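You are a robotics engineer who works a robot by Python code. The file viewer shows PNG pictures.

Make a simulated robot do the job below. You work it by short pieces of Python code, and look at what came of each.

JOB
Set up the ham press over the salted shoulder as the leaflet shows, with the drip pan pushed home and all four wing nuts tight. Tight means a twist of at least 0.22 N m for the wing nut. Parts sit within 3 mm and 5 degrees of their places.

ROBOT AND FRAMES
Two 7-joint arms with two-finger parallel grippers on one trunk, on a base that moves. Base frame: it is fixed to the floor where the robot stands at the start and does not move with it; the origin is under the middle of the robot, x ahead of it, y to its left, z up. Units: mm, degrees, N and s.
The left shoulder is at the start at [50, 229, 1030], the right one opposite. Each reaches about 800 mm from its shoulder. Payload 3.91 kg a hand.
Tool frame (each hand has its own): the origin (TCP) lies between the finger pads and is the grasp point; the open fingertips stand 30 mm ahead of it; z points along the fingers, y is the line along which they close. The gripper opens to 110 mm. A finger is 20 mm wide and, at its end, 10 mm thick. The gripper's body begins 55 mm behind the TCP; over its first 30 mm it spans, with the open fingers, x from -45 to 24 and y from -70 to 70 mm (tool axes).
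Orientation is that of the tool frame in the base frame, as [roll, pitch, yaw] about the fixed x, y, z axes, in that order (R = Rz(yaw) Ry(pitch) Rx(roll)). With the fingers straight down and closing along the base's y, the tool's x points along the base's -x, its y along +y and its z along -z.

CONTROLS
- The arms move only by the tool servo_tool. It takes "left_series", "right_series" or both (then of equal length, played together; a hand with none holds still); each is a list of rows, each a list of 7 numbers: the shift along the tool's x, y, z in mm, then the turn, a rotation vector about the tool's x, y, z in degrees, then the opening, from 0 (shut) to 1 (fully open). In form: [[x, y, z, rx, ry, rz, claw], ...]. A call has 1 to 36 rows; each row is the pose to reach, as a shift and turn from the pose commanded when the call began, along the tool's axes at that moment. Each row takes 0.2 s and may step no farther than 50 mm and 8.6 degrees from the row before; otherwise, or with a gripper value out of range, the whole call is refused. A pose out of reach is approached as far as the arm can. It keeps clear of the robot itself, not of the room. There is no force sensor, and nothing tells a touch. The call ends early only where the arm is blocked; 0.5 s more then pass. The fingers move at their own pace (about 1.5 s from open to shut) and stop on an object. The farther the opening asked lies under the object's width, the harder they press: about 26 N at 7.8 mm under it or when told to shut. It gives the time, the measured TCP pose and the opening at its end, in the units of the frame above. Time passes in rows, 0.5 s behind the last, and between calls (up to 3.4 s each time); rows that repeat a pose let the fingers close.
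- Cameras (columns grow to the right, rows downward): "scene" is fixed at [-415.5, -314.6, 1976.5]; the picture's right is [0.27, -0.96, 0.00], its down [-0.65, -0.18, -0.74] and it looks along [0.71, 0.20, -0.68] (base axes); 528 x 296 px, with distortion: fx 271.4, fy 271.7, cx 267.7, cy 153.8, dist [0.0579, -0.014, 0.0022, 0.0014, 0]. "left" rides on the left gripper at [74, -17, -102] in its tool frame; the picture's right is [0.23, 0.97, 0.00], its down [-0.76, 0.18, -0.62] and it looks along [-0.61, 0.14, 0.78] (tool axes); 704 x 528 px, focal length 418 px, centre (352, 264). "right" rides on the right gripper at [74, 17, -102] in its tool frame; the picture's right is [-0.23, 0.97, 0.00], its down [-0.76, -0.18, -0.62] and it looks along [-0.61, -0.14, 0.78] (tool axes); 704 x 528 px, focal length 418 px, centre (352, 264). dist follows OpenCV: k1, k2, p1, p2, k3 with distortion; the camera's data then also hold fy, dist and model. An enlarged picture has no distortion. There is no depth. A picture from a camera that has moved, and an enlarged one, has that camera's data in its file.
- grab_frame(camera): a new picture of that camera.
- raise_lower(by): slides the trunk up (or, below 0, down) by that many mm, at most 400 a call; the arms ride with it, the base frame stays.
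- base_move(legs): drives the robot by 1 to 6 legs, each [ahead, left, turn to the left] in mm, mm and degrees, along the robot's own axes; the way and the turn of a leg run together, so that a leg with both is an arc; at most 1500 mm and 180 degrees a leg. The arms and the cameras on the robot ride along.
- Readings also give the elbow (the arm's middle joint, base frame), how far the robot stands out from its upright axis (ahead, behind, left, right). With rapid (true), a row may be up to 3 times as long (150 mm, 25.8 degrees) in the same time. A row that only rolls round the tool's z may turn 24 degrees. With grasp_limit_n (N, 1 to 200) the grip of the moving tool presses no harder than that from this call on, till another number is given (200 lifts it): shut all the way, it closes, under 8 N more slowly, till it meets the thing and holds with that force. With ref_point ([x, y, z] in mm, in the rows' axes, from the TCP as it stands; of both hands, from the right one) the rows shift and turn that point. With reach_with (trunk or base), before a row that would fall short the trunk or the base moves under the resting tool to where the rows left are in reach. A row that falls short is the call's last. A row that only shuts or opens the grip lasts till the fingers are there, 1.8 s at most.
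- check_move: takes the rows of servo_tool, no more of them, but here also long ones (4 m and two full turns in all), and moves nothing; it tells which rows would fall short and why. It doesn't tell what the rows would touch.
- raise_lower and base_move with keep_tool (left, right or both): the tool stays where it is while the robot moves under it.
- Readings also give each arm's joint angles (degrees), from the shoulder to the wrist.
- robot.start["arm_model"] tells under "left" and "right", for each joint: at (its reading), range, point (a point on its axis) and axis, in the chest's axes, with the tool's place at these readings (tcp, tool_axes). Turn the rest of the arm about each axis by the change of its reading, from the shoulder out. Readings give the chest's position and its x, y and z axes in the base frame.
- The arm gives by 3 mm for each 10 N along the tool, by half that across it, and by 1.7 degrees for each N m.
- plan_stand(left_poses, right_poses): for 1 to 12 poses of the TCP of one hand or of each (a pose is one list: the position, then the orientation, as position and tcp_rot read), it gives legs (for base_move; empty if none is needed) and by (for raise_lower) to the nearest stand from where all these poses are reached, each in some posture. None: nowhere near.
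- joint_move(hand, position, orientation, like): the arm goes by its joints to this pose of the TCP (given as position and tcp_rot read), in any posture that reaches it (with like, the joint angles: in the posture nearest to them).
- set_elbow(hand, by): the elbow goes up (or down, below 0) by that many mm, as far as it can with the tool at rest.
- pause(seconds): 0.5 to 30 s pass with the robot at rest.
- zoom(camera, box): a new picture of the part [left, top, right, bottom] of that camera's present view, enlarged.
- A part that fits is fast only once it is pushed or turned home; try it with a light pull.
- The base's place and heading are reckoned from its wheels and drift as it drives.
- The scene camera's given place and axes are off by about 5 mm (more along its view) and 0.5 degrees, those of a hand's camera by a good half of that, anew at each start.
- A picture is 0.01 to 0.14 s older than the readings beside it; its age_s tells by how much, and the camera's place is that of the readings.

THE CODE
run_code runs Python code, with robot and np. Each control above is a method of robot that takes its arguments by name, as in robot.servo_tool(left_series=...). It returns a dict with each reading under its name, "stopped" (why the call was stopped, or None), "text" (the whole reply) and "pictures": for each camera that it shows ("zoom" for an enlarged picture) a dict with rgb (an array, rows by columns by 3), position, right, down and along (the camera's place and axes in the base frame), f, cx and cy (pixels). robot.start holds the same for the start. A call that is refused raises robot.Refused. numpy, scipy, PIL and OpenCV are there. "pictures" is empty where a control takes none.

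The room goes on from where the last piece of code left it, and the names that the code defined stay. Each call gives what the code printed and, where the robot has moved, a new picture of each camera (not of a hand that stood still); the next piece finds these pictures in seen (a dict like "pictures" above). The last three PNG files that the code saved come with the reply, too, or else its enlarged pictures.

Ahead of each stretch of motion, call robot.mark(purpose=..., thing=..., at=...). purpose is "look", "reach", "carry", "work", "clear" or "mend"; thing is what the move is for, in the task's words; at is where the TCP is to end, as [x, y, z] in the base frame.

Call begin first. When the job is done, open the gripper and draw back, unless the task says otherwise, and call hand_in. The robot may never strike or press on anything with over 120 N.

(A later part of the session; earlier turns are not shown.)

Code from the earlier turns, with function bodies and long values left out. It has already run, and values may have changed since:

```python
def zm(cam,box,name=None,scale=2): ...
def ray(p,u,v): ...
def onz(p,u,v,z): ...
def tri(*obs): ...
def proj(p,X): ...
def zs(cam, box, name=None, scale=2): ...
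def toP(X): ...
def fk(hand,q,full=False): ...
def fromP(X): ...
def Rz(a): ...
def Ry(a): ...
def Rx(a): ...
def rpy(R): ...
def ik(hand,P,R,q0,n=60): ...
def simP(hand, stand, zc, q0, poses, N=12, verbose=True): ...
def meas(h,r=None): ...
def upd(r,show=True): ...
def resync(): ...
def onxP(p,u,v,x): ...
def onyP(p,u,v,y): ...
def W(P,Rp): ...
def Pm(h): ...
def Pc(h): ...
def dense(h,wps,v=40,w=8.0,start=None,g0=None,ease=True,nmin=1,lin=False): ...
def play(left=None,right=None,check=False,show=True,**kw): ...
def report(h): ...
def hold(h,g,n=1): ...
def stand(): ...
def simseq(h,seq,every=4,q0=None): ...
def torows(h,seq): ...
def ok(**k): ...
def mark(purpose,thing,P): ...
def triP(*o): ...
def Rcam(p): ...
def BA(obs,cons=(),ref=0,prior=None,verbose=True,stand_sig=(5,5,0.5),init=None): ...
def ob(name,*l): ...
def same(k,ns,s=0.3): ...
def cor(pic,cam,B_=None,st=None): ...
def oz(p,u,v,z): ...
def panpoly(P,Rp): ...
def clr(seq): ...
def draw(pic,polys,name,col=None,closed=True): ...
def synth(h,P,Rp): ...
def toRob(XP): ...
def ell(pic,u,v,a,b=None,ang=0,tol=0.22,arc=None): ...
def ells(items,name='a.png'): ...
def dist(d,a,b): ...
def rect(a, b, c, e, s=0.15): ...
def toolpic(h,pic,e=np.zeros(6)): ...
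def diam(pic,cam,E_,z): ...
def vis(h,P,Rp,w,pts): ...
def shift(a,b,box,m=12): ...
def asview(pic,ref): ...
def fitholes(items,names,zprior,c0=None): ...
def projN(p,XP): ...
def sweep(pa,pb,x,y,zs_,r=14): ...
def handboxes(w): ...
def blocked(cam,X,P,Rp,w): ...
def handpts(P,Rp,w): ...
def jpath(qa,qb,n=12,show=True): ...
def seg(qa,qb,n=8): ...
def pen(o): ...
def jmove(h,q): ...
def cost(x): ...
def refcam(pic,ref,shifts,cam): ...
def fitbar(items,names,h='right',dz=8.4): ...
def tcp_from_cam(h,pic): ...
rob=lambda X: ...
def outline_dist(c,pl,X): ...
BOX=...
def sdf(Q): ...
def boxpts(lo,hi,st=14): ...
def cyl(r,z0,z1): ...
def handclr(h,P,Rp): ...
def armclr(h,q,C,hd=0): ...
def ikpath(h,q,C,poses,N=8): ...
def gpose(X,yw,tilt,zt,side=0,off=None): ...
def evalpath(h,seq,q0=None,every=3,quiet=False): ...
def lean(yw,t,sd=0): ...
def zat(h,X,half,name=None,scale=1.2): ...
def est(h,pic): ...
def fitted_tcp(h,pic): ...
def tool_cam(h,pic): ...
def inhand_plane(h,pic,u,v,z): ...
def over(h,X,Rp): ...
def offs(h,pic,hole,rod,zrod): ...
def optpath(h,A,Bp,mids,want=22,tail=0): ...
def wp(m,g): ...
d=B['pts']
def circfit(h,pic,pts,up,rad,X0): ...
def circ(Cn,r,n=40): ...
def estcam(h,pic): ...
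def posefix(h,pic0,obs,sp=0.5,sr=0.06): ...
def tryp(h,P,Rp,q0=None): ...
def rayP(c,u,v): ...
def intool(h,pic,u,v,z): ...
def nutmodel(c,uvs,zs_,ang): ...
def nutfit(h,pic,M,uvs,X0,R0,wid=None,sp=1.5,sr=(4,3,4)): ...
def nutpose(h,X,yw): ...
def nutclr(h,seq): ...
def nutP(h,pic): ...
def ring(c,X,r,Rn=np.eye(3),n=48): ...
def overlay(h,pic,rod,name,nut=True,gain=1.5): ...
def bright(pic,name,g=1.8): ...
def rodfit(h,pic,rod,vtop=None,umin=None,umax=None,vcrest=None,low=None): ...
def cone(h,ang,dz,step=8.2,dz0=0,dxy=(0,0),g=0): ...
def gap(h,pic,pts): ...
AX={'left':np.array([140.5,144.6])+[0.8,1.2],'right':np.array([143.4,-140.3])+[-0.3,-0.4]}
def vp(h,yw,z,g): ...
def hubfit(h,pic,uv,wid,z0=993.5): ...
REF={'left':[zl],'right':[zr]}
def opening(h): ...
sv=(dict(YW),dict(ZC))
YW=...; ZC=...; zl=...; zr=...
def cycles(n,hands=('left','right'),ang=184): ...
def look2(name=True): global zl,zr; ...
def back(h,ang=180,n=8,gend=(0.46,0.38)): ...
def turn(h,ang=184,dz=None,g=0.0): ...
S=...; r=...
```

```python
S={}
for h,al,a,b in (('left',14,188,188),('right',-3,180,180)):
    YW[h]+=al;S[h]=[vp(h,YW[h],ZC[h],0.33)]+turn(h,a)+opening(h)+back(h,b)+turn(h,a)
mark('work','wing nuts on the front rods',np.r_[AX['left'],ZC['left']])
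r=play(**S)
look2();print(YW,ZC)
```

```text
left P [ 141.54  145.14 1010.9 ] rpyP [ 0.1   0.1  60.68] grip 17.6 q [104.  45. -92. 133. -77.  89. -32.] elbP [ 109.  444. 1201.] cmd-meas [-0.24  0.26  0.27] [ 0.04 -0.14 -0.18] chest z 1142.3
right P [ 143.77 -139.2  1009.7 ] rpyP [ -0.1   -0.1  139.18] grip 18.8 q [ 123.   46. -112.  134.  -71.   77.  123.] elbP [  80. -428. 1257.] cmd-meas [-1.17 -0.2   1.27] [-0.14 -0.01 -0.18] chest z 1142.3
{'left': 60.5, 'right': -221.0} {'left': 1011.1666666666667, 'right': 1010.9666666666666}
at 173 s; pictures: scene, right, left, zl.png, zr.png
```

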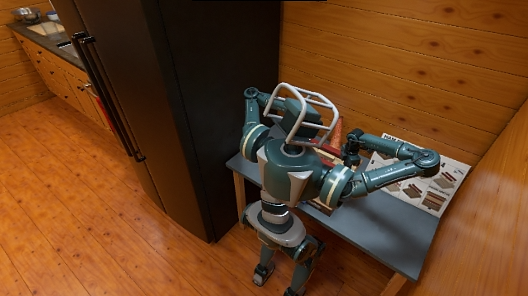

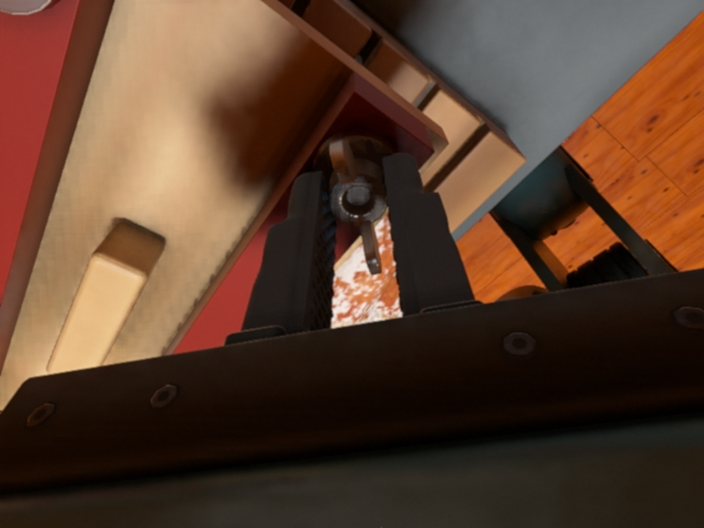

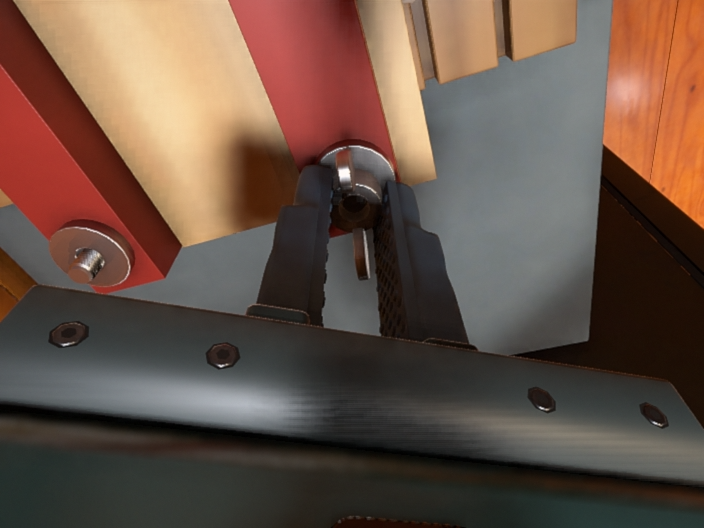

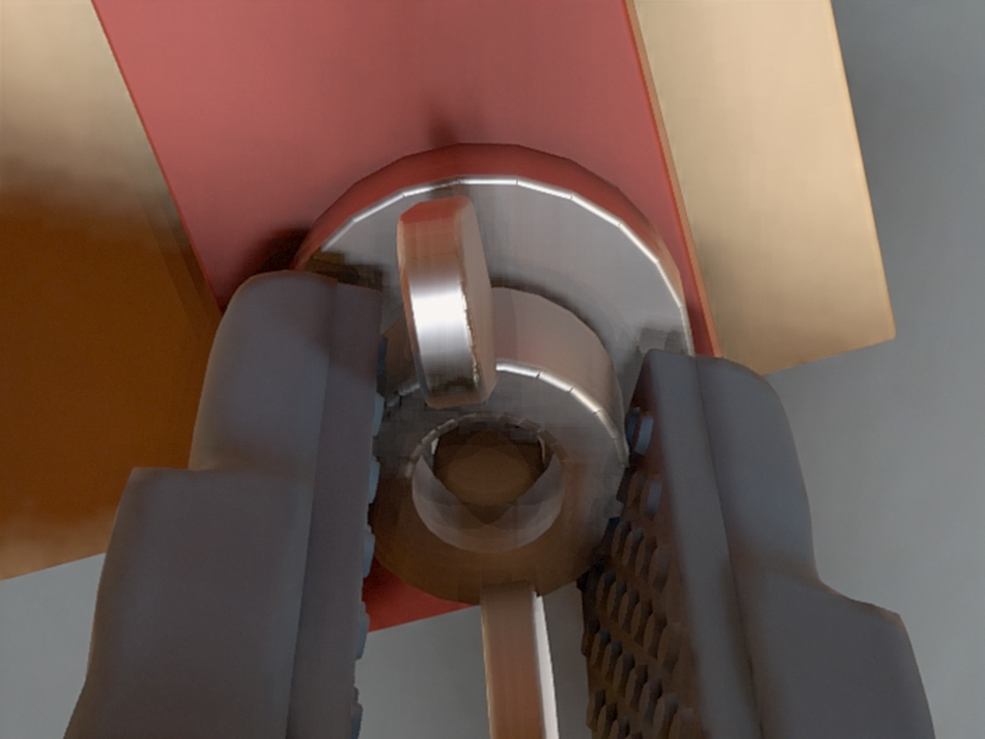

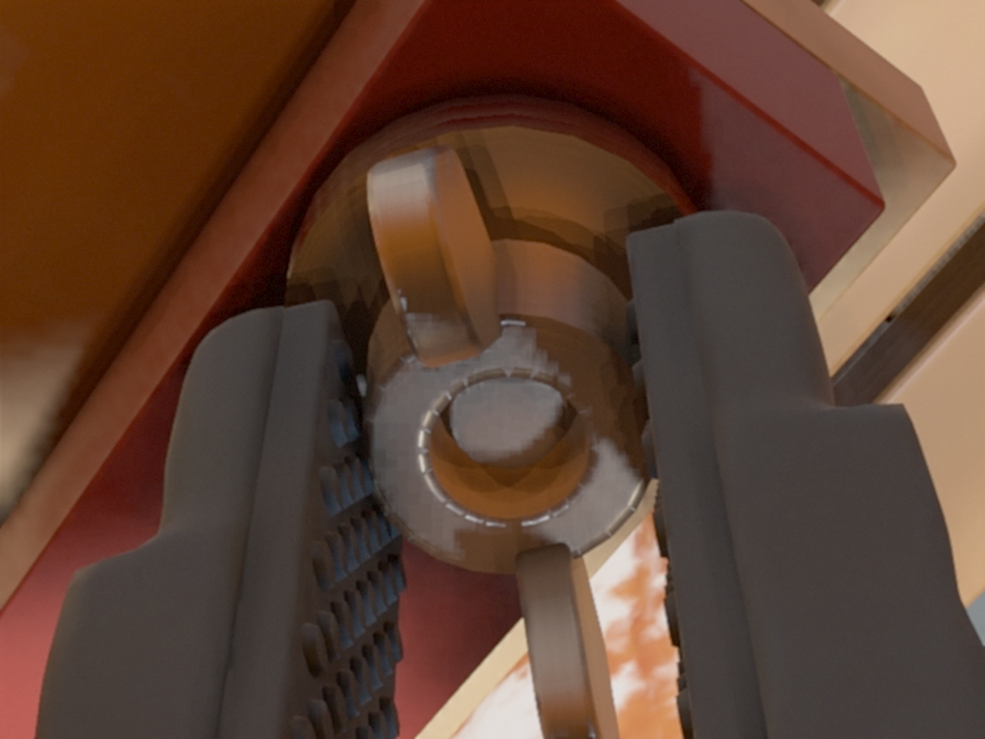

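```python
zl2=zs('left',[317,175,397,235],None,1.3);zr2=zs('right',[317,168,397,228],None,1.3)
bright(zl2,'zl.png',1.9);bright(zr2,'zr.png',1.7)
```

```text
at 173 s; pictures: zl.png, zr.png
```

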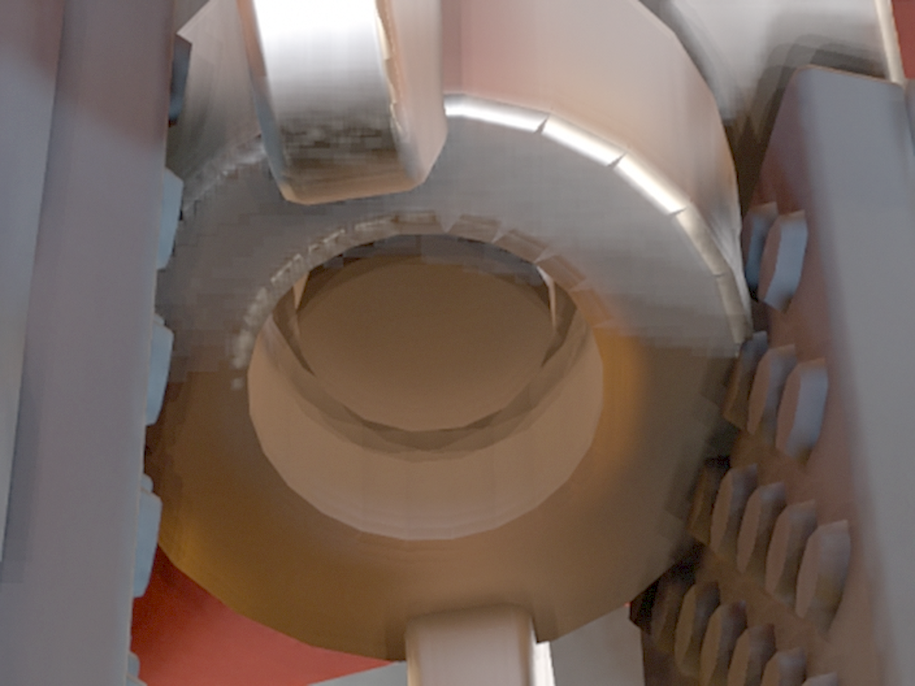

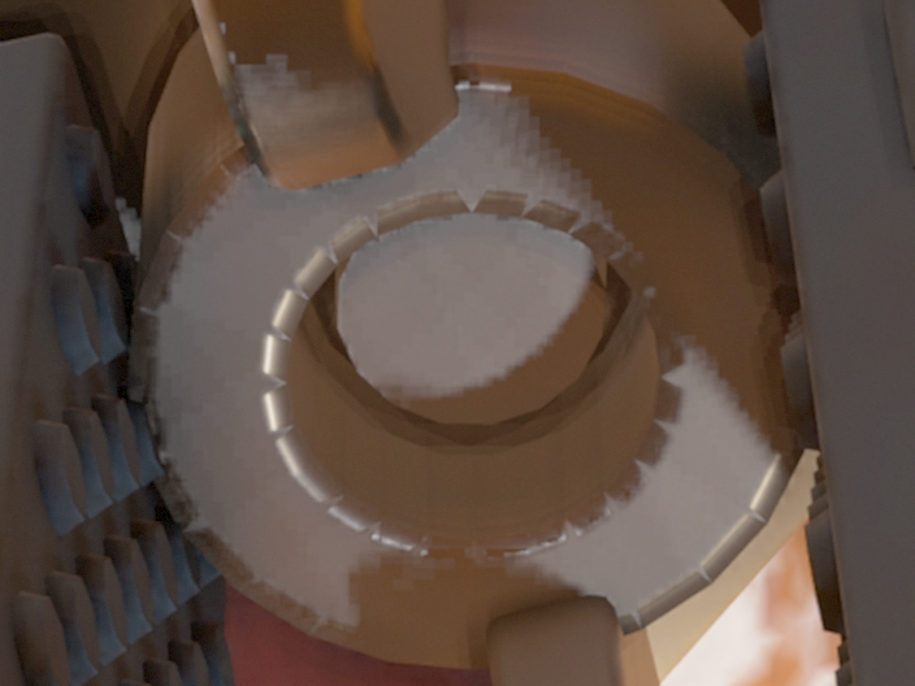

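```python
S={}
for h,a,b in (('left',184,186),('right',184,184)):
    S[h]=opening(h)+back(h,b)+turn(h,a)+opening(h)+back(h,a)+turn(h,a)
mark('work','wing nuts on the front rods',np.r_[AX['left'],ZC['left']])
r=play(**S)
zl2=zs('left',[280,130,430,242],None,1.4);zr2=zs('right',[280,123,430,235],None,1.4)
bright(zl2,'zl.png',1.7);bright(zr2,'zr.png',1.6);print(YW,ZC)
```

```text
left P [ 141.6   144.73 1010.5 ] rpyP [-0.1  -0.1  62.58] grip 17.6 q [104.  45. -92. 133. -77.  89. -30.] elbP [ 108.  444. 1202.] cmd-meas [-0.3   0.67 -0.83] [-0.04  0.13 -0.08] chest z 1142.9
right P [ 143.23 -138.66 1008.  ] rpyP [  0.1   -0.2  138.88] grip 18.8 q [ 122.   46. -111.  134.  -72.   77.  123.] elbP [  85. -426. 1258.] cmd-meas [-0.63 -0.74  1.47] [-0.06 -0.22  0.12] chest z 1142.9
{'left': 62.5, 'right': -221.0} {'left': 1009.6666666666667, 'right': 1009.4666666666666}
at 183 s; pictures: scene, zl.png, zr.png
```

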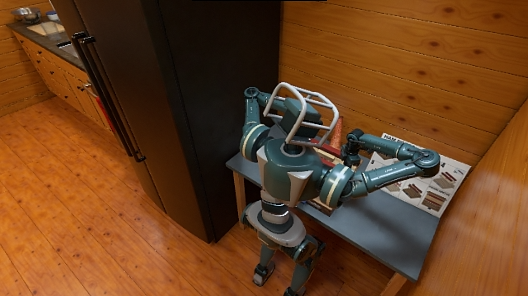

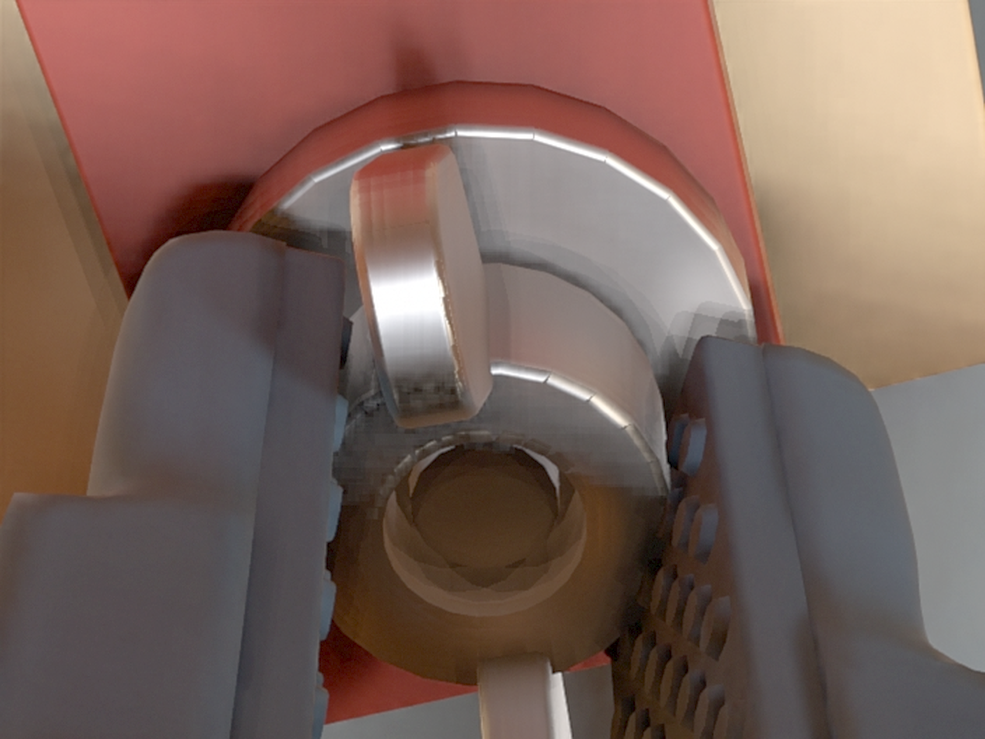

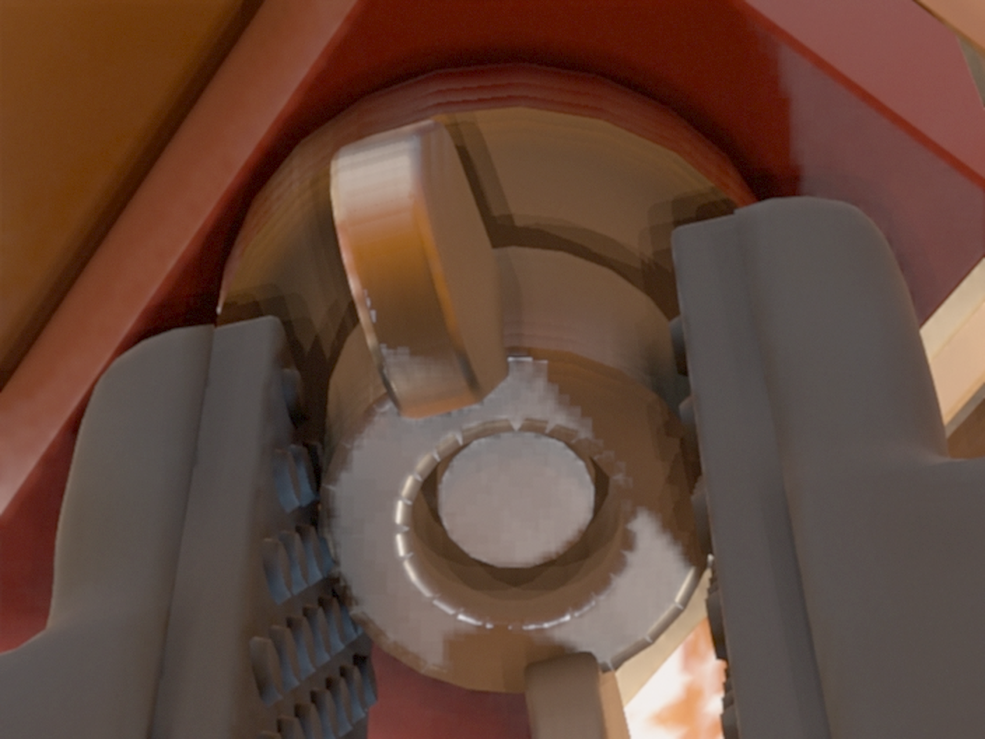

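```python
zl2=zs('left',[317,175,397,235],None,1.3);zr2=zs('right',[317,168,397,228],None,1.3)
bright(zl2,'zl.png',1.9);bright(zr2,'zr.png',1.7)
print(tcp_from_cam('left',zl2)[0],tcp_from_cam('right',zr2)[0])
```

```text
[ 140.71  144.4  1009.63] [ 141.96 -139.75 1008.78]
at 183 s; pictures: zl.png, zr.png
```

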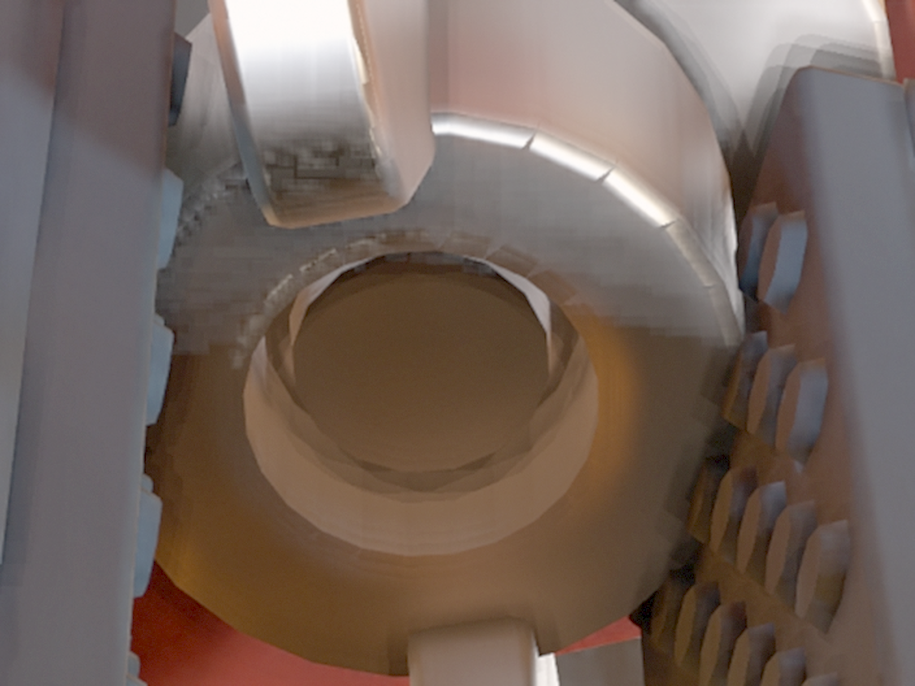

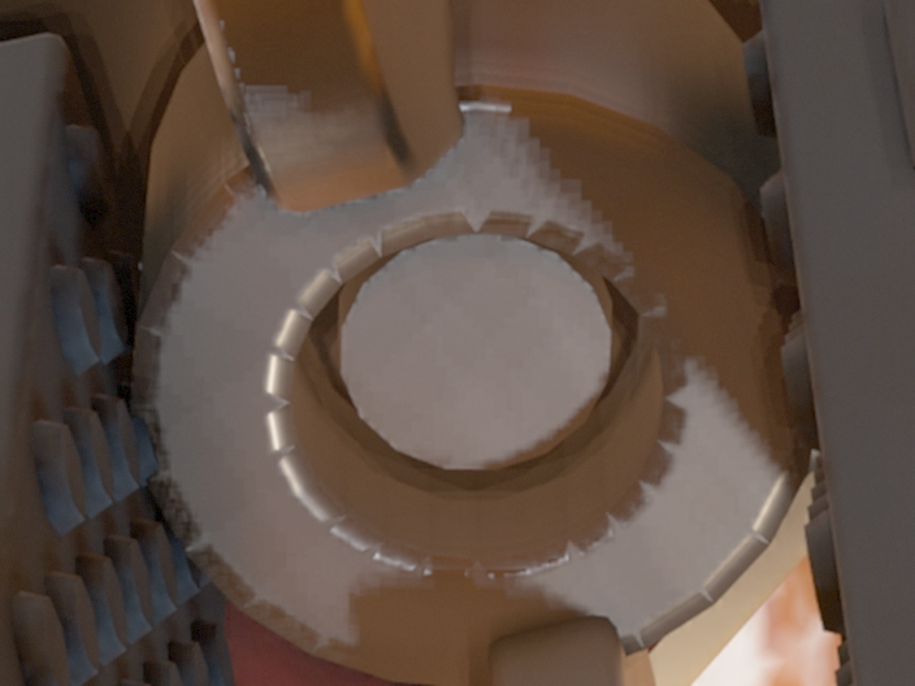

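```python
def part(h,ang,g=0.0,st=20):
    n=int(np.ceil(ang/st));y0=YW[h];z0=ZC[h];dz=-1.5*ang/360
    out=[vp(h,y0-ang*i/n,z0+dz*i/n,g) for i in range(1,n+1)];YW[h]=y0-ang;ZC[h]=z0+dz;return out
def look3(g=(1.8,1.6)):
    global zl2,zr2
    zl2=zs('left',[280,130,430,280],None,1.3);zr2=zs('right',[280,123,430,273],None,1.3)
    bright(zl2,'zl.png',g[0]);bright(zr2,'zr.png',g[1])
ZC['left']+=0.3
S={}
for h,b in (('left',184),('right',184)):
    S[h]=opening(h)+back(h,b)+[vp(h,YW[h],ZC[h],0.0)]+part(h,115,st=23)
mark('work','wing nuts on the front rods',np.r_[AX['left'],ZC['left']])
r=play(**S);look3()
```

```text
left P [ 151.6   133.18 1009.4 ] rpyP [  0.     1.9  132.18] grip 11.6 q [108.  44. -96. 132. -78.  84.  39.] elbP [ 109.  441. 1216.] cmd-meas [-10.3   12.22   0.09] [ 1.42  1.27 -0.68] chest z 1147.0
right P [ 142.13 -145.4  1006.6 ] rpyP [  -0.2    -0.3  -148.22] grip 35.9 q [ 116.   47. -106.  134.  -74.   81.   52.] elbP [  87. -435. 1241.] cmd-meas [0.47 6.   2.39] [-0.02 -0.36 -3.78] chest z 1147.0
at 189 s; pictures: scene, right, left, zl.png, zr.png
```

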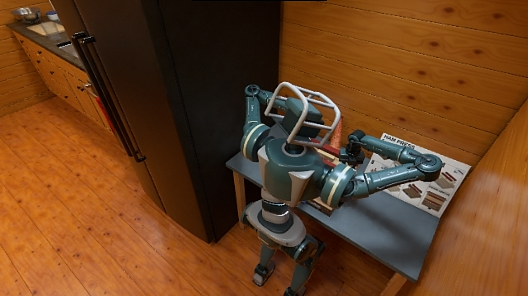

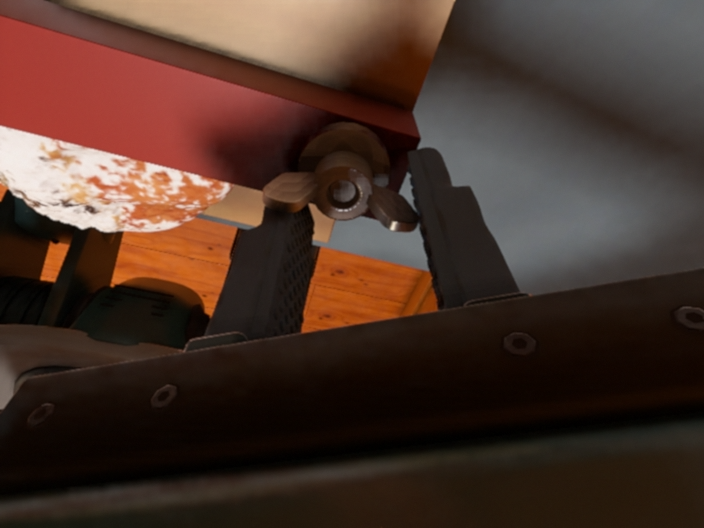

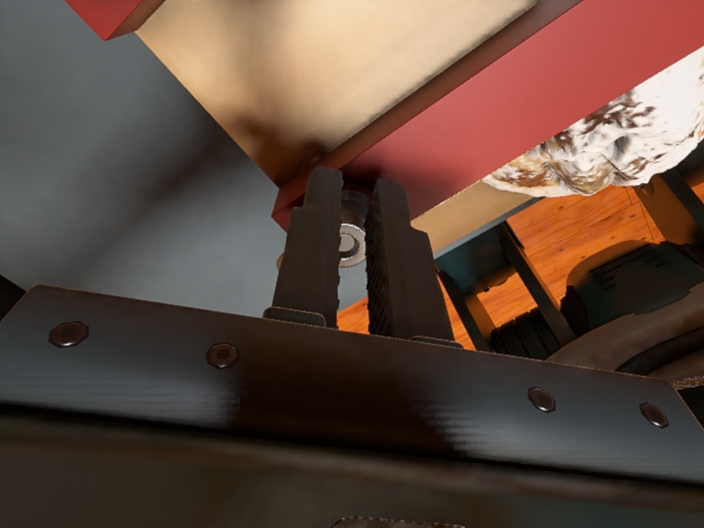

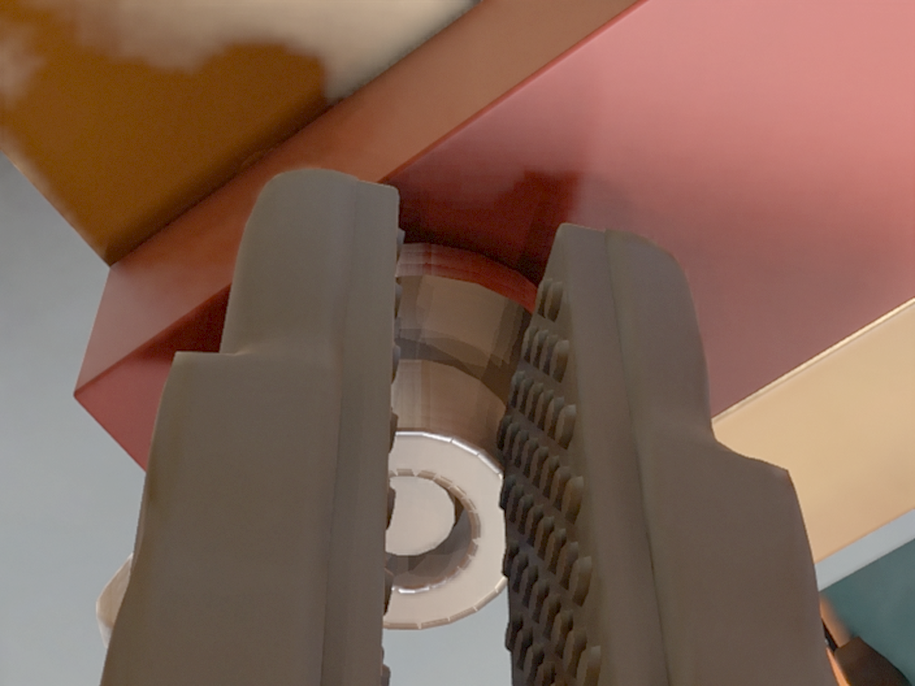

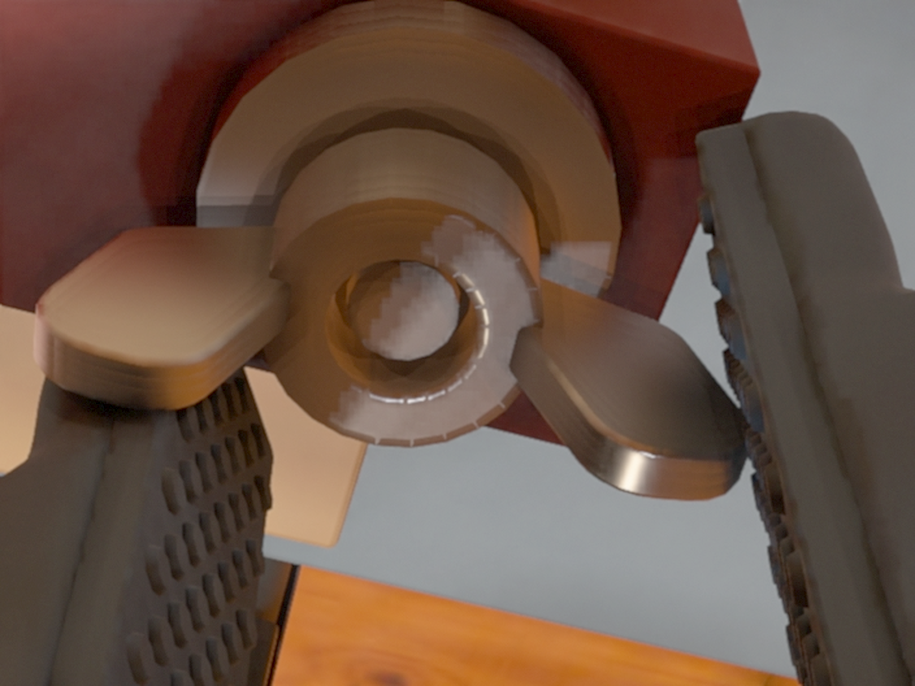

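```python
zl_t,zr_t=zl2,zr2
PLm,RLm=Pm('left');PRm,RRm=Pm('right');PL,RL=Pc('left');PR,RR=Pc('right')
tl=PLm+[0.5,0.5,1.0];tr=PRm+[-0.5,-0.5,1.5]
sl=[(*W(PL+(tl-PL)*0.6,lean(132,0)),0.03),(*W(tl,lean(132,0)),0.1),(*W(tl,lean(132,0)),0.2)]
sr=[(*W(PR+(tr-PR)*0.6,lean(-149,0)),0.26),(*W(tr,lean(-147,0)),0.33),(*W(tr,lean(-146,0)),0.45)]
mark('mend','wing nuts on the front rods',tl)
r=play(left=sl,right=sr);look3()
```

```text
left P [ 154.57  134.64 1010.8 ] rpyP [ -0.2    0.5  131.98] grip 21.4 q [108.  42. -96. 130. -77.  86.  39.] elbP [ 115.  432. 1217.] cmd-meas [-2.47 -0.95 -0.4 ] [0.24 0.48 0.02] chest z 1145.3
right P [ 142.39 -145.51 1006.  ] rpyP [  -0.1     0.2  -146.02] grip 49.3 q [ 116.   49. -105.  135.  -75.   81.   49.] elbP [  87. -440. 1236.] cmd-meas [-0.76 -0.39  2.1 ] [-0.19  0.11  0.02] chest z 1145.3
at 191 s; pictures: scene, right, left, zl.png, zr.png
```

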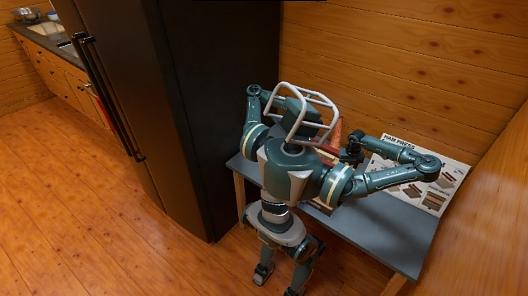

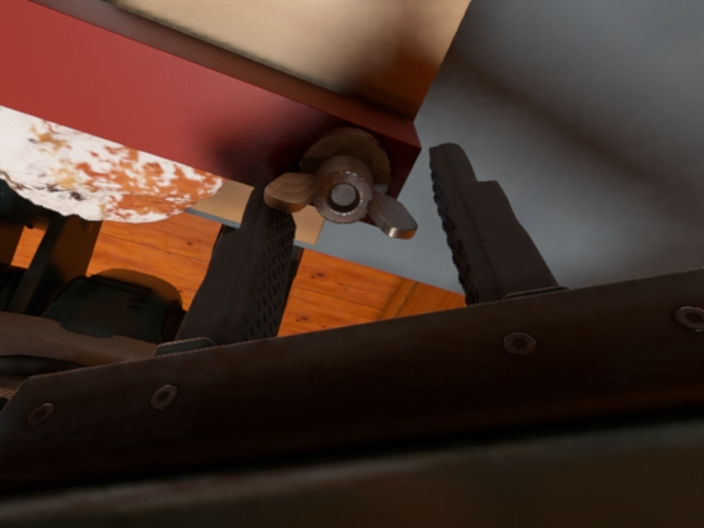

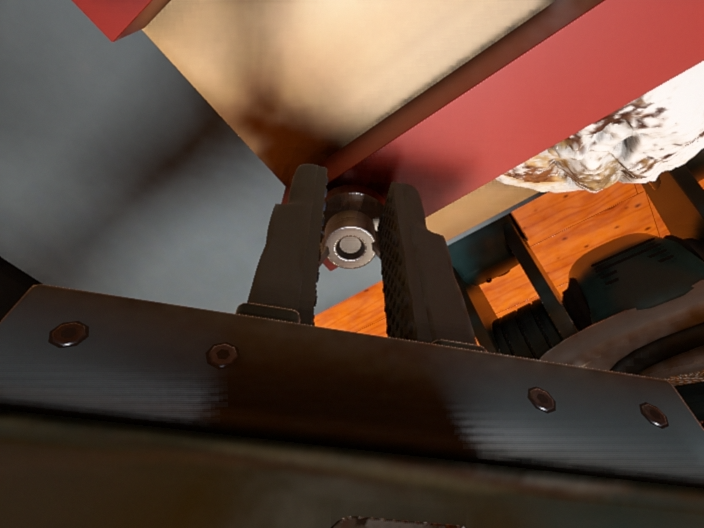

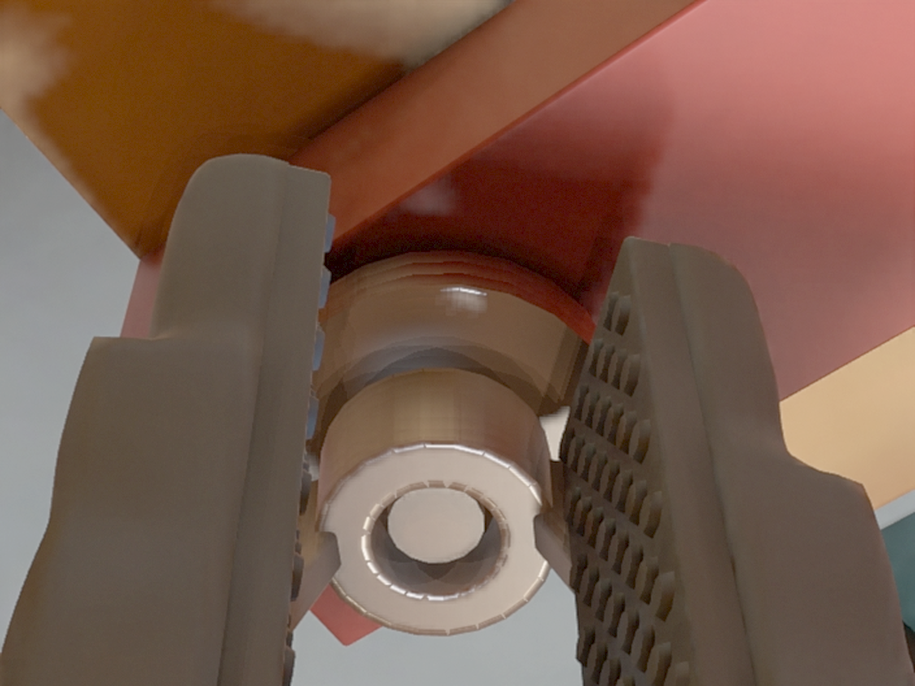

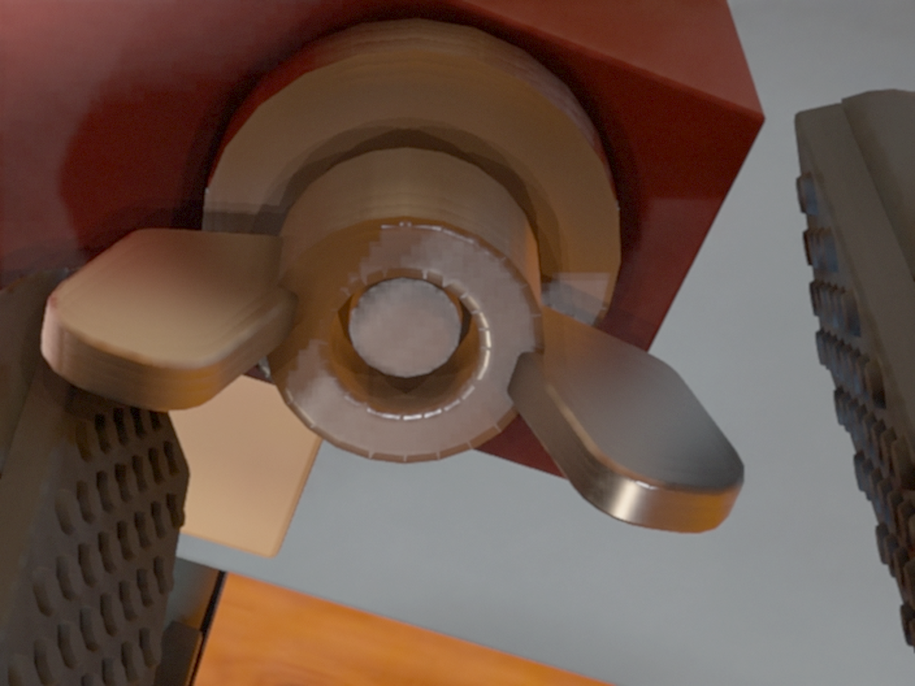

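```python
for h,pic,uv,w1,w2 in (('left',zl2,(436,540),(337,548),(535,535)),('right',zr2,(406,342),(297,305),(512,375))):
    X,t=intool(h,pic,*uv,987.2);a=oz(cor(pic,h),*w1,987.3);b=oz(cor(pic,h),*w2,987.3)
    print(h,X,t,'wing dir',np.degrees(np.arctan2(*(b-a)[1::-1])),tcp_from_cam(h,pic)[0],Pm(h)[0])
for h,pic,uv in (('left',zl_t,(410,530)),('right',zr_t,(404,322))): print('loaded',h,*intool(h,pic,*uv,987.2))
print(stand())
sc_=robot.grab_frame(camera='scene')['pictures']['scene']
zs('scene',[270,100,430,220],'zs.png',1.4);
```

```text
left [142.31 143.19 987.2 ] [-16.2    2.42  21.91] wing dir -120.6212071857168 [ 154.71  132.86 1009.28] [ 154.57  134.64 1010.8 ]
right [ 144.83 -138.96  987.2 ] [ 4.46 -3.92 18.78] wing dir -89.26990906674679 [ 143.29 -144.79 1005.95] [ 142.39 -145.51 1006.  ]
loaded left [141.3  142.01 987.2 ] [-15.24   0.06  21.3 ]
loaded right [ 144.27 -139.69  987.2 ] [ 6.01 -3.68 18.82]
((np.float64(-164.925456105739), np.float64(9.372553144685623), np.float64(0.1385926716837318)), np.float64(1145.3))
at 191 s; pictures: zs.png
```

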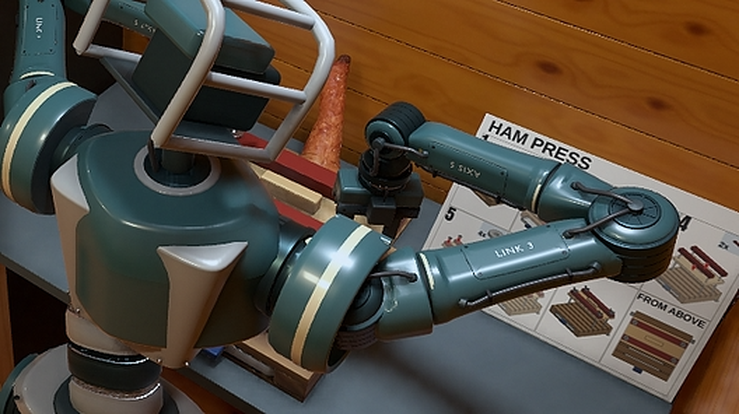

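```python
res=[]
(sx,sy,sh),zc=stand();C_=np.array([sx,sy,zc]);Rc_=Rz(sh)
def ev(h,P,Rp,q0):
    q=np.array(q0,float)
    for _ in range(2): q,e,ea,el=ik(h,Rc_.T@(P-C_),Rc_.T@Rp,q)
    return handclr(h,P,Rp),armclr(h,q,C_,sh),e,q
def stripclr(P,Rp,op):
    pts=np.array([[a,s*(op/2+t),z] for a in (-10,0,10) for s in (-1,1) for t in (0,9) for z in (30,27,24,21)]);Q=P+pts@Rp.T
    return np.maximum(Q[:,0]-414.7,Q[:,2]-775).min()
for yw in (300,308,315,322):
  for tl in (20,25,30,35):
    for sd in (-8,-4,0,4,8,12):
        P,Rp=gpose(d['nL2'],yw,tl,769,sd,off=6);hc,ac,e,q=ev('left',P,Rp,[80,15,-100,45,-68,66,yw-160])
        if e<0.5 and hc>12: print('hub',yw,tl,sd,'hand %.0f arm %.0f strip %.1f'%(hc,ac,stripclr(P,Rp,24)),q.round(0).tolist())
w2=np.array([np.cos(np.radians(142)),np.sin(np.radians(142)),0])
for tl in (25,30,35,40):
    for sd in (0,4,8,12):
        Rp=lean(322,tl,sd);P=np.r_[(d['nL2']-12*w2)[:2],777.5]-Rp@[10,0,30];hc,ac,e,q=ev('left',P,Rp,[80,15,-100,45,-68,66,160])
        print('wing',tl,sd,'hand %.0f arm %.0f err %.1f'%(hc,ac,e),q.round(0).tolist())
for yw in (-88,-98,92):
  for tl in (-6,0,6):
    for sd in (-8,-4,0,4):
        P,Rp=gpose(d['nR1'],yw,tl,769,sd,off=0);hc,ac,e,q=ev('right',P,Rp,[80,5,-106,40,-70,66,-yw-110 if yw<0 else 115])
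        if e<0.5 and hc>12: print('R1',yw,tl,sd,'hand %.0f arm %.0f strip %.1f'%(hc,ac,stripclr(P,Rp,24)),q.round(0).tolist())
```

```text
hub 300 30 0 hand 12 arm 21 strip -0.3 [78.0, 21.0, -105.0, 64.0, -80.0, 39.0, 158.0]
hub 300 30 4 hand 16 arm 28 strip 0.5 [76.0, 21.0, -102.0, 60.0, -75.0, 43.0, 152.0]
hub 300 30 8 hand 17 arm 33 strip 0.9 [75.0, 19.0, -99.0, 56.0, -70.0, 47.0, 148.0]
hub 300 30 12 hand 16 arm 33 strip 1.2 [74.0, 18.0, -96.0, 51.0, -66.0, 52.0, 143.0]
hub 300 35 12 hand 14 arm 40 strip 1.3 [72.0, 21.0, -94.0, 55.0, -65.0, 47.0, 142.0]
hub 308 30 4 hand 13 arm 20 strip 1.3 [78.0, 21.0, -105.0, 65.0, -81.0, 39.0, 168.0]
hub 308 30 8 hand 17 arm 28 strip 1.7 [76.0, 21.0, -102.0, 61.0, -76.0, 42.0, 162.0]
hub 308 30 12 hand 20 arm 33 strip 2.5 [75.0, 20.0, -99.0, 57.0, -71.0, 45.0, 157.0]
hub 315 25 12 hand 12 arm 30 strip 3.3 [77.0, 18.0, -102.0, 57.0, -74.0, 47.0, 168.0]
hub 315 30 8 hand 13 arm 24 strip 2.9 [85.0, 19.0, -119.0, 65.0, -67.0, 31.0, 172.0]
hub 315 30 12 hand 16 arm 28 strip 3.2 [76.0, 22.0, -102.0, 62.0, -76.0, 40.0, 170.0]
wing 25 0 hand -13 arm 8 err 3.8 [98.0, 3.0, -147.0, 61.0, -39.0, 24.0, 172.0]
wing 25 4 hand -10 arm 12 err 0.0 [98.0, 3.0, -147.0, 62.0, -37.0, 23.0, 172.0]
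wing 25 8 hand -6 arm 17 err 0.0 [93.0, 8.0, -137.0, 59.0, -44.0, 29.0, 172.0]
wing 25 12 hand 1 arm 21 err 0.0 [88.0, 12.0, -125.0, 56.0, -53.0, 36.0, 172.0]
wing 30 0 hand -3 arm 24 err 4.5 [98.0, 5.0, -147.0, 66.0, -41.0, 16.0, 172.0]
wing 30 4 hand -2 arm 27 err 0.7 [98.0, 6.0, -147.0, 66.0, -39.0, 16.0, 172.0]
wing 30 8 hand 0 arm 31 err 0.0 [95.0, 10.0, -140.0, 65.0, -43.0, 20.0, 171.0]
wing 30 12 hand 7 arm 32 err 0.0 [90.0, 14.0, -129.0, 62.0, -49.0, 26.0, 171.0]
wing 35 0 hand -5 arm 20 err 5.0 [98.0, 7.0, -147.0, 69.0, -42.0, 9.0, 172.0]
wing 35 4 hand -0 arm 19 err 1.3 [98.0, 8.0, -147.0, 70.0, -40.0, 9.0, 172.0]
wing 35 8 hand 4 arm 20 err 0.0 [96.0, 11.0, -142.0, 69.0, -42.0, 12.0, 171.0]
wing 35 12 hand 9 arm 24 err 0.0 [90.0, 16.0, -131.0, 67.0, -50.0, 18.0, 172.0]
wing 40 0 hand -5 arm 7 err 5.5 [97.0, 9.0, -147.0, 72.0, -44.0, 2.0, 172.0]
wing 40 4 hand -4 arm 6 err 1.7 [97.0, 10.0, -147.0, 73.0, -42.0, 1.0, 172.0]
wing 40 8 hand -3 arm 8 err 0.0 [95.0, 13.0, -142.0, 72.0, -43.0, 4.0, 171.0]
wing 40 12 hand -2 arm 15 err 0.0 [90.0, 18.0, -132.0, 70.0, -51.0, 10.0, 172.0]
R1 -88 -6 -8 hand 22 arm 34 strip 3.9 [83.0, 14.0, -111.0, 55.0, -82.0, 57.0, -51.0]
R1 -88 -6 -4 hand 24 arm 35 strip 4.4 [82.0, 11.0, -109.0, 48.0, -79.0, 62.0, -57.0]
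R1 -88 -6 0 hand 22 arm 30 strip 5.1 [80.0, 7.0, -108.0, 39.0, -76.0, 68.0, -62.0]
R1 -88 -6 4 hand 19 arm 23 strip 5.2 [78.0, 2.0, -106.0, 26.0, -73.0, 74.0, -69.0]
R1 -88 0 -4 hand 18 arm 29 strip 4.5 [82.0, 7.0, -113.0, 45.0, -81.0, 65.0, -53.0]
R1 -88 0 0 hand 23 arm 25 strip 5.1 [81.0, 3.0, -111.0, 36.0, -78.0, 70.0, -60.0]
R1 -88 0 4 hand 29 arm 17 strip 5.1 [78.0, -3.0, -109.0, 21.0, -75.0, 76.0, -68.0]
R1 -88 6 -4 hand 17 arm 26 strip 4.5 [83.0, 3.0, -115.0, 42.0, -83.0, 68.0, -51.0]
R1 -88 6 0 hand 22 arm 22 strip 5.0 [81.0, -1.0, -114.0, 32.0, -80.0, 73.0, -58.0]
R1 -98 -6 -8 hand 26 arm 32 strip 3.2 [84.0, 13.0, -113.0, 56.0, -84.0, 57.0, -39.0]
R1 -98 -6 -4 hand 27 arm 34 strip 3.6 [82.0, 11.0, -110.0, 49.0, -80.0, 61.0, -45.0]
R1 -98 -6 0 hand 22 arm 31 strip 4.1 [81.0, 8.0, -108.0, 41.0, -76.0, 66.0, -51.0]
R1 -98 -6 4 hand 16 arm 25 strip 4.2 [79.0, 4.0, -106.0, 31.0, -73.0, 72.0, -57.0]
R1 -98 0 -8 hand 19 arm 28 strip 3.2 [84.0, 9.0, -115.0, 52.0, -85.0, 61.0, -37.0]
R1 -98 0 -4 hand 25 arm 28 strip 3.6 [83.0, 7.0, -113.0, 45.0, -81.0, 65.0, -43.0]
R1 -98 0 0 hand 33 arm 25 strip 4.2 [81.0, 3.0, -111.0, 36.0, -78.0, 70.0, -50.0]
R1 -98 0 4 hand 39 arm 18 strip 4.3 [78.0, -2.0, -109.0, 22.0, -75.0, 76.0, -58.0]
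R1 -98 6 -8 hand 15 arm 27 strip 3.4 [84.0, 4.0, -117.0, 47.0, -86.0, 66.0, -36.0]
R1 -98 6 -4 hand 22 arm 26 strip 3.9 [82.0, 2.0, -115.0, 39.0, -82.0, 70.0, -43.0]
R1 -98 6 0 hand 30 arm 20 strip 4.2 [80.0, -2.0, -113.0, 28.0, -79.0, 74.0, -50.0]
R1 92 -6 0 hand 13 arm 23 strip 5.0 [81.0, -1.0, -116.0, 32.0, -78.0, 72.0, 122.0]
R1 92 -6 4 hand 13 arm 28 strip 4.5 [84.0, 3.0, -118.0, 42.0, -81.0, 67.0, 129.0]
at 191 s; pictures: none, as the robot has not moved
```

```python
BOX+= [([141.5-24,143.7-24,975],[141.5+24,143.7+24,1002]),([144-24,-139.5-24,975],[144+24,-139.5+24,1002])]
PgL,RgL=gpose(d['nL2'],308,30,769,10,off=6);PgR,RgR=gpose(d['nR1'],-96,0,769,0,off=0)
print(PgL,PgR)
best=[]
for dx in (-20,-10,0):
  for dy in (5,15,25):
    for tl in (26,30,34):
        P=PgL+[dx,dy,33];best.append((round(handclr('left',P,lean(305,tl,10)),1),dx,dy,tl))
print(sorted(best)[::-1][:8])
print([round(handclr('right',PgR+[dx,0,35],lean(-98,0,0))) for dx in (-15,-8,0)])
```

```text
[433.73  71.32 801.25] [441.09 -83.6  799.  ]
[(np.float64(32.3), 0, 25, 34), (np.float64(30.7), -10, 25, 34), (np.float64(28.1), -20, 25, 34), (np.float64(27.9), -10, 25, 30), (np.float64(27.3), 0, 25, 30), (np.float64(25.4), -20, 25, 30), (np.float64(24.1), -10, 25, 26), (np.float64(23.7), 0, 15, 34)]
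[16, 19, 22]
at 191 s; pictures: none, as the robot has not moved
```

```python
hovL=[424,94,834,304,30,8];hovR=[441,-86,832,-100,0,0]
ML2=optpath('left',[270,160,1055,225,10,0],hovL,[[335,165,1010,255,20,0],[385,160,930,280,27,3],[410,125,870,296,30,6]],want=28)
MR2=optpath('right',[250,-135,1055,-130,0,0],hovR,[[330,-120,1030,-125,0,0],[395,-105,960,-118,0,0],[430,-95,890,-108,0,0]],want=28)
print(ML2.round(0),MR2.round(0))
PL,RL=Pc('left');PR,RR=Pc('right')
sl=dense('left',[(PL+[2,-2,20],RL,0.21),wp([165,132,1048,140,1,0],0.22),wp([205,145,1058,185,5,0],0.23),wp([270,160,1055,225,10,0],0.23)]+[wp(m,0.24) for m in ML2]+[wp(hovL,0.24)],v=38,w=8.3)
sr=dense('right',[(PR+[0,0,20],RR,0.47),wp([148,-143,1048,-144,0,0],0.45),wp([250,-135,1055,-130,0,0],0.35)]+[wp(m,0.27) for m in MR2]+[wp(hovR,0.26)],v=38,nmin=len(sl)-4)
evalpath('left',sl,every=2);evalpath('right',sr,every=2);ok(left=sl,right=sr)
```

```text
[[318. 155. 998. 244.  16.   2.]
 [361. 145. 935. 263.  22.   4.]
 [396. 125. 879. 283.  27.   6.]] [[ 305. -125. 1015. -124.   -1.    0.]
 [ 357. -114.  960. -117.   -1.    0.]
 [ 402. -102.  896. -109.   -1.    0.]]
1 [ 163.  132. 1047.] [111.  41. -94. 126. -70.  90.  42.] err 0/0 elb [ 115.  427. 1235.] hand 100 arm 90
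3 [ 179.  135. 1054.] [113.  40. -95. 121. -68.  90.  54.] err 0/0 elb [ 115.  424. 1240.] hand 107 arm 93
5 [ 191.  140. 1057.] [114.  41. -97. 118. -67.  91.  67.] err 0/0 elb [ 112.  425. 1243.] hand 112 arm 92
7 [ 207.  146. 1058.] [114.  41. -99. 114. -65.  90.  78.] err 0/0 elb [ 111.  426. 1245.] hand 114 arm 91
9 [ 230.  153. 1057.] [ 114.   41. -101.  109.  -64.   89.   88.] err 0/0 elb [ 110.  429. 1243.] hand 117 arm 88
11 [ 258.  159. 1056.] [ 114.   41. -103.  102.  -63.   88.   98.] err 0/0 elb [ 112.  427. 1241.] hand 123 arm 90
13 [ 293.  158. 1034.] [ 110.   39. -105.   94.  -62.   84.  106.] err 0/0 elb [ 123.  420. 1228.] hand 108 arm 97
15 [331. 153. 981.] [ 103.   37. -107.   86.  -61.   76.  113.] err 0/0 elb [ 139.  408. 1199.] hand 60 arm 109
17 [364. 144. 931.] [  96.   34. -108.   78.  -60.   68.  121.] err 0/0 elb [ 151.  396. 1169.] hand 34 arm 121
19 [391. 129. 887.] [  91.   31. -109.   72.  -59.   58.  131.] err 0/0 elb [ 159.  383. 1143.] hand 34 arm 102
21 [413. 108. 850.] [  87.   28. -111.   69.  -60.   46.  145.] err 0/0 elb [ 167.  366. 1124.] hand 31 arm 73
23 [424.  94. 834.] [  86.   25. -113.   68.  -62.   40.  154.] err 0/0 elb [ 172.  354. 1117.] hand 26 arm 57
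left 24 rows; min hand 26 arm 57 maxerr 0.0/0.0 elbow |y| 430
1 [ 144. -145. 1041.] [ 119.   48. -102.  133.  -69.   85.   46.] err 0/0 elb [  80. -438. 1250.] hand 94 arm 147
3 [ 186. -139. 1053.] [ 118.   45. -101.  123.  -69.   87.   33.] err 0/0 elb [  93. -425. 1251.] hand 106 arm 160
5 [ 235. -136. 1055.] [ 115.   41. -101.  112.  -70.   88.   21.] err 0/0 elb [ 109. -410. 1247.] hand 108 arm 175
7 [ 279. -130. 1040.] [ 112.   37. -102.  103.  -73.   87.   10.] err 0/0 elb [ 128. -392. 1237.] hand 103 arm 193
9 [ 314. -123. 1007.] [ 107.   34. -103.   95.  -76.   84.    2.] err 0/0 elb [ 145. -374. 1219.] hand 76 arm 171
11 [ 347. -116.  972.] [ 102.   29. -104.   87.  -79.   81.   -7.] err 0/0 elb [ 160. -355. 1198.] hand 48 arm 144
13 [ 376. -109.  934.] [  97.   25. -105.   77.  -80.   78.  -16.] err 0/0 elb [ 174. -331. 1175.] hand 36 arm 110
15 [ 403. -101.  894.] [  92.   19. -106.   66.  -81.   76.  -26.] err 0/0 elb [ 185. -302. 1150.] hand 34 arm 76
17 [428. -92. 854.] [  86.   12. -106.   52.  -82.   74.  -38.] err 0/0 elb [ 192. -263. 1121.] hand 31 arm 58
19 [441. -86. 832.] [  83.    7. -106.   42.  -82.   74.  -45.] err 0/0 elb [ 193. -235. 1103.] hand 26 arm 48
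right 20 rows; min hand 26 arm 48 maxerr 0.0/0.0 elbow |y| 439
24 rows: every row is in reach
at 191 s; pictures: scene
```

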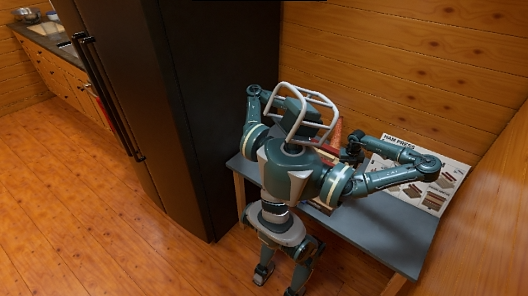

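```python
mark('reach','wing nuts',hovL[:3])
r=play(left=sl,right=sr)
zl=zat('left',d['nL2']+[0,0,3],100,'zl.png',1.3)
zr=zat('right',d['nR1']+[0,0,3],100,'zr.png',1.3)
bright(zl,'zl.png',1.4);bright(zr,'zr.png',1.5)
```

```text
left P [424.83  92.57 834.9 ] rpyP [ -9.5  -29.7  -51.32] grip 25.8 q [  86.   25. -113.   67.  -61.   40.  154.] elbP [ 172.  351. 1117.] cmd-meas [-0.83  1.43 -0.9 ] [ 0.17 -0.18  0.06] chest z 1145.2
right P [441.69 -85.5  831.1 ] rpyP [ -0.2    0.1  -99.82] grip 29.6 q [  83.    6. -105.   40.  -82.   74.  -46.] elbP [ 191. -232. 1102.] cmd-meas [-0.69 -0.5   0.9 ] [-0.13 -0.18 -0.18] chest z 1145.2
at 196 s; pictures: scene, right, left, zl.png, zr.png
```

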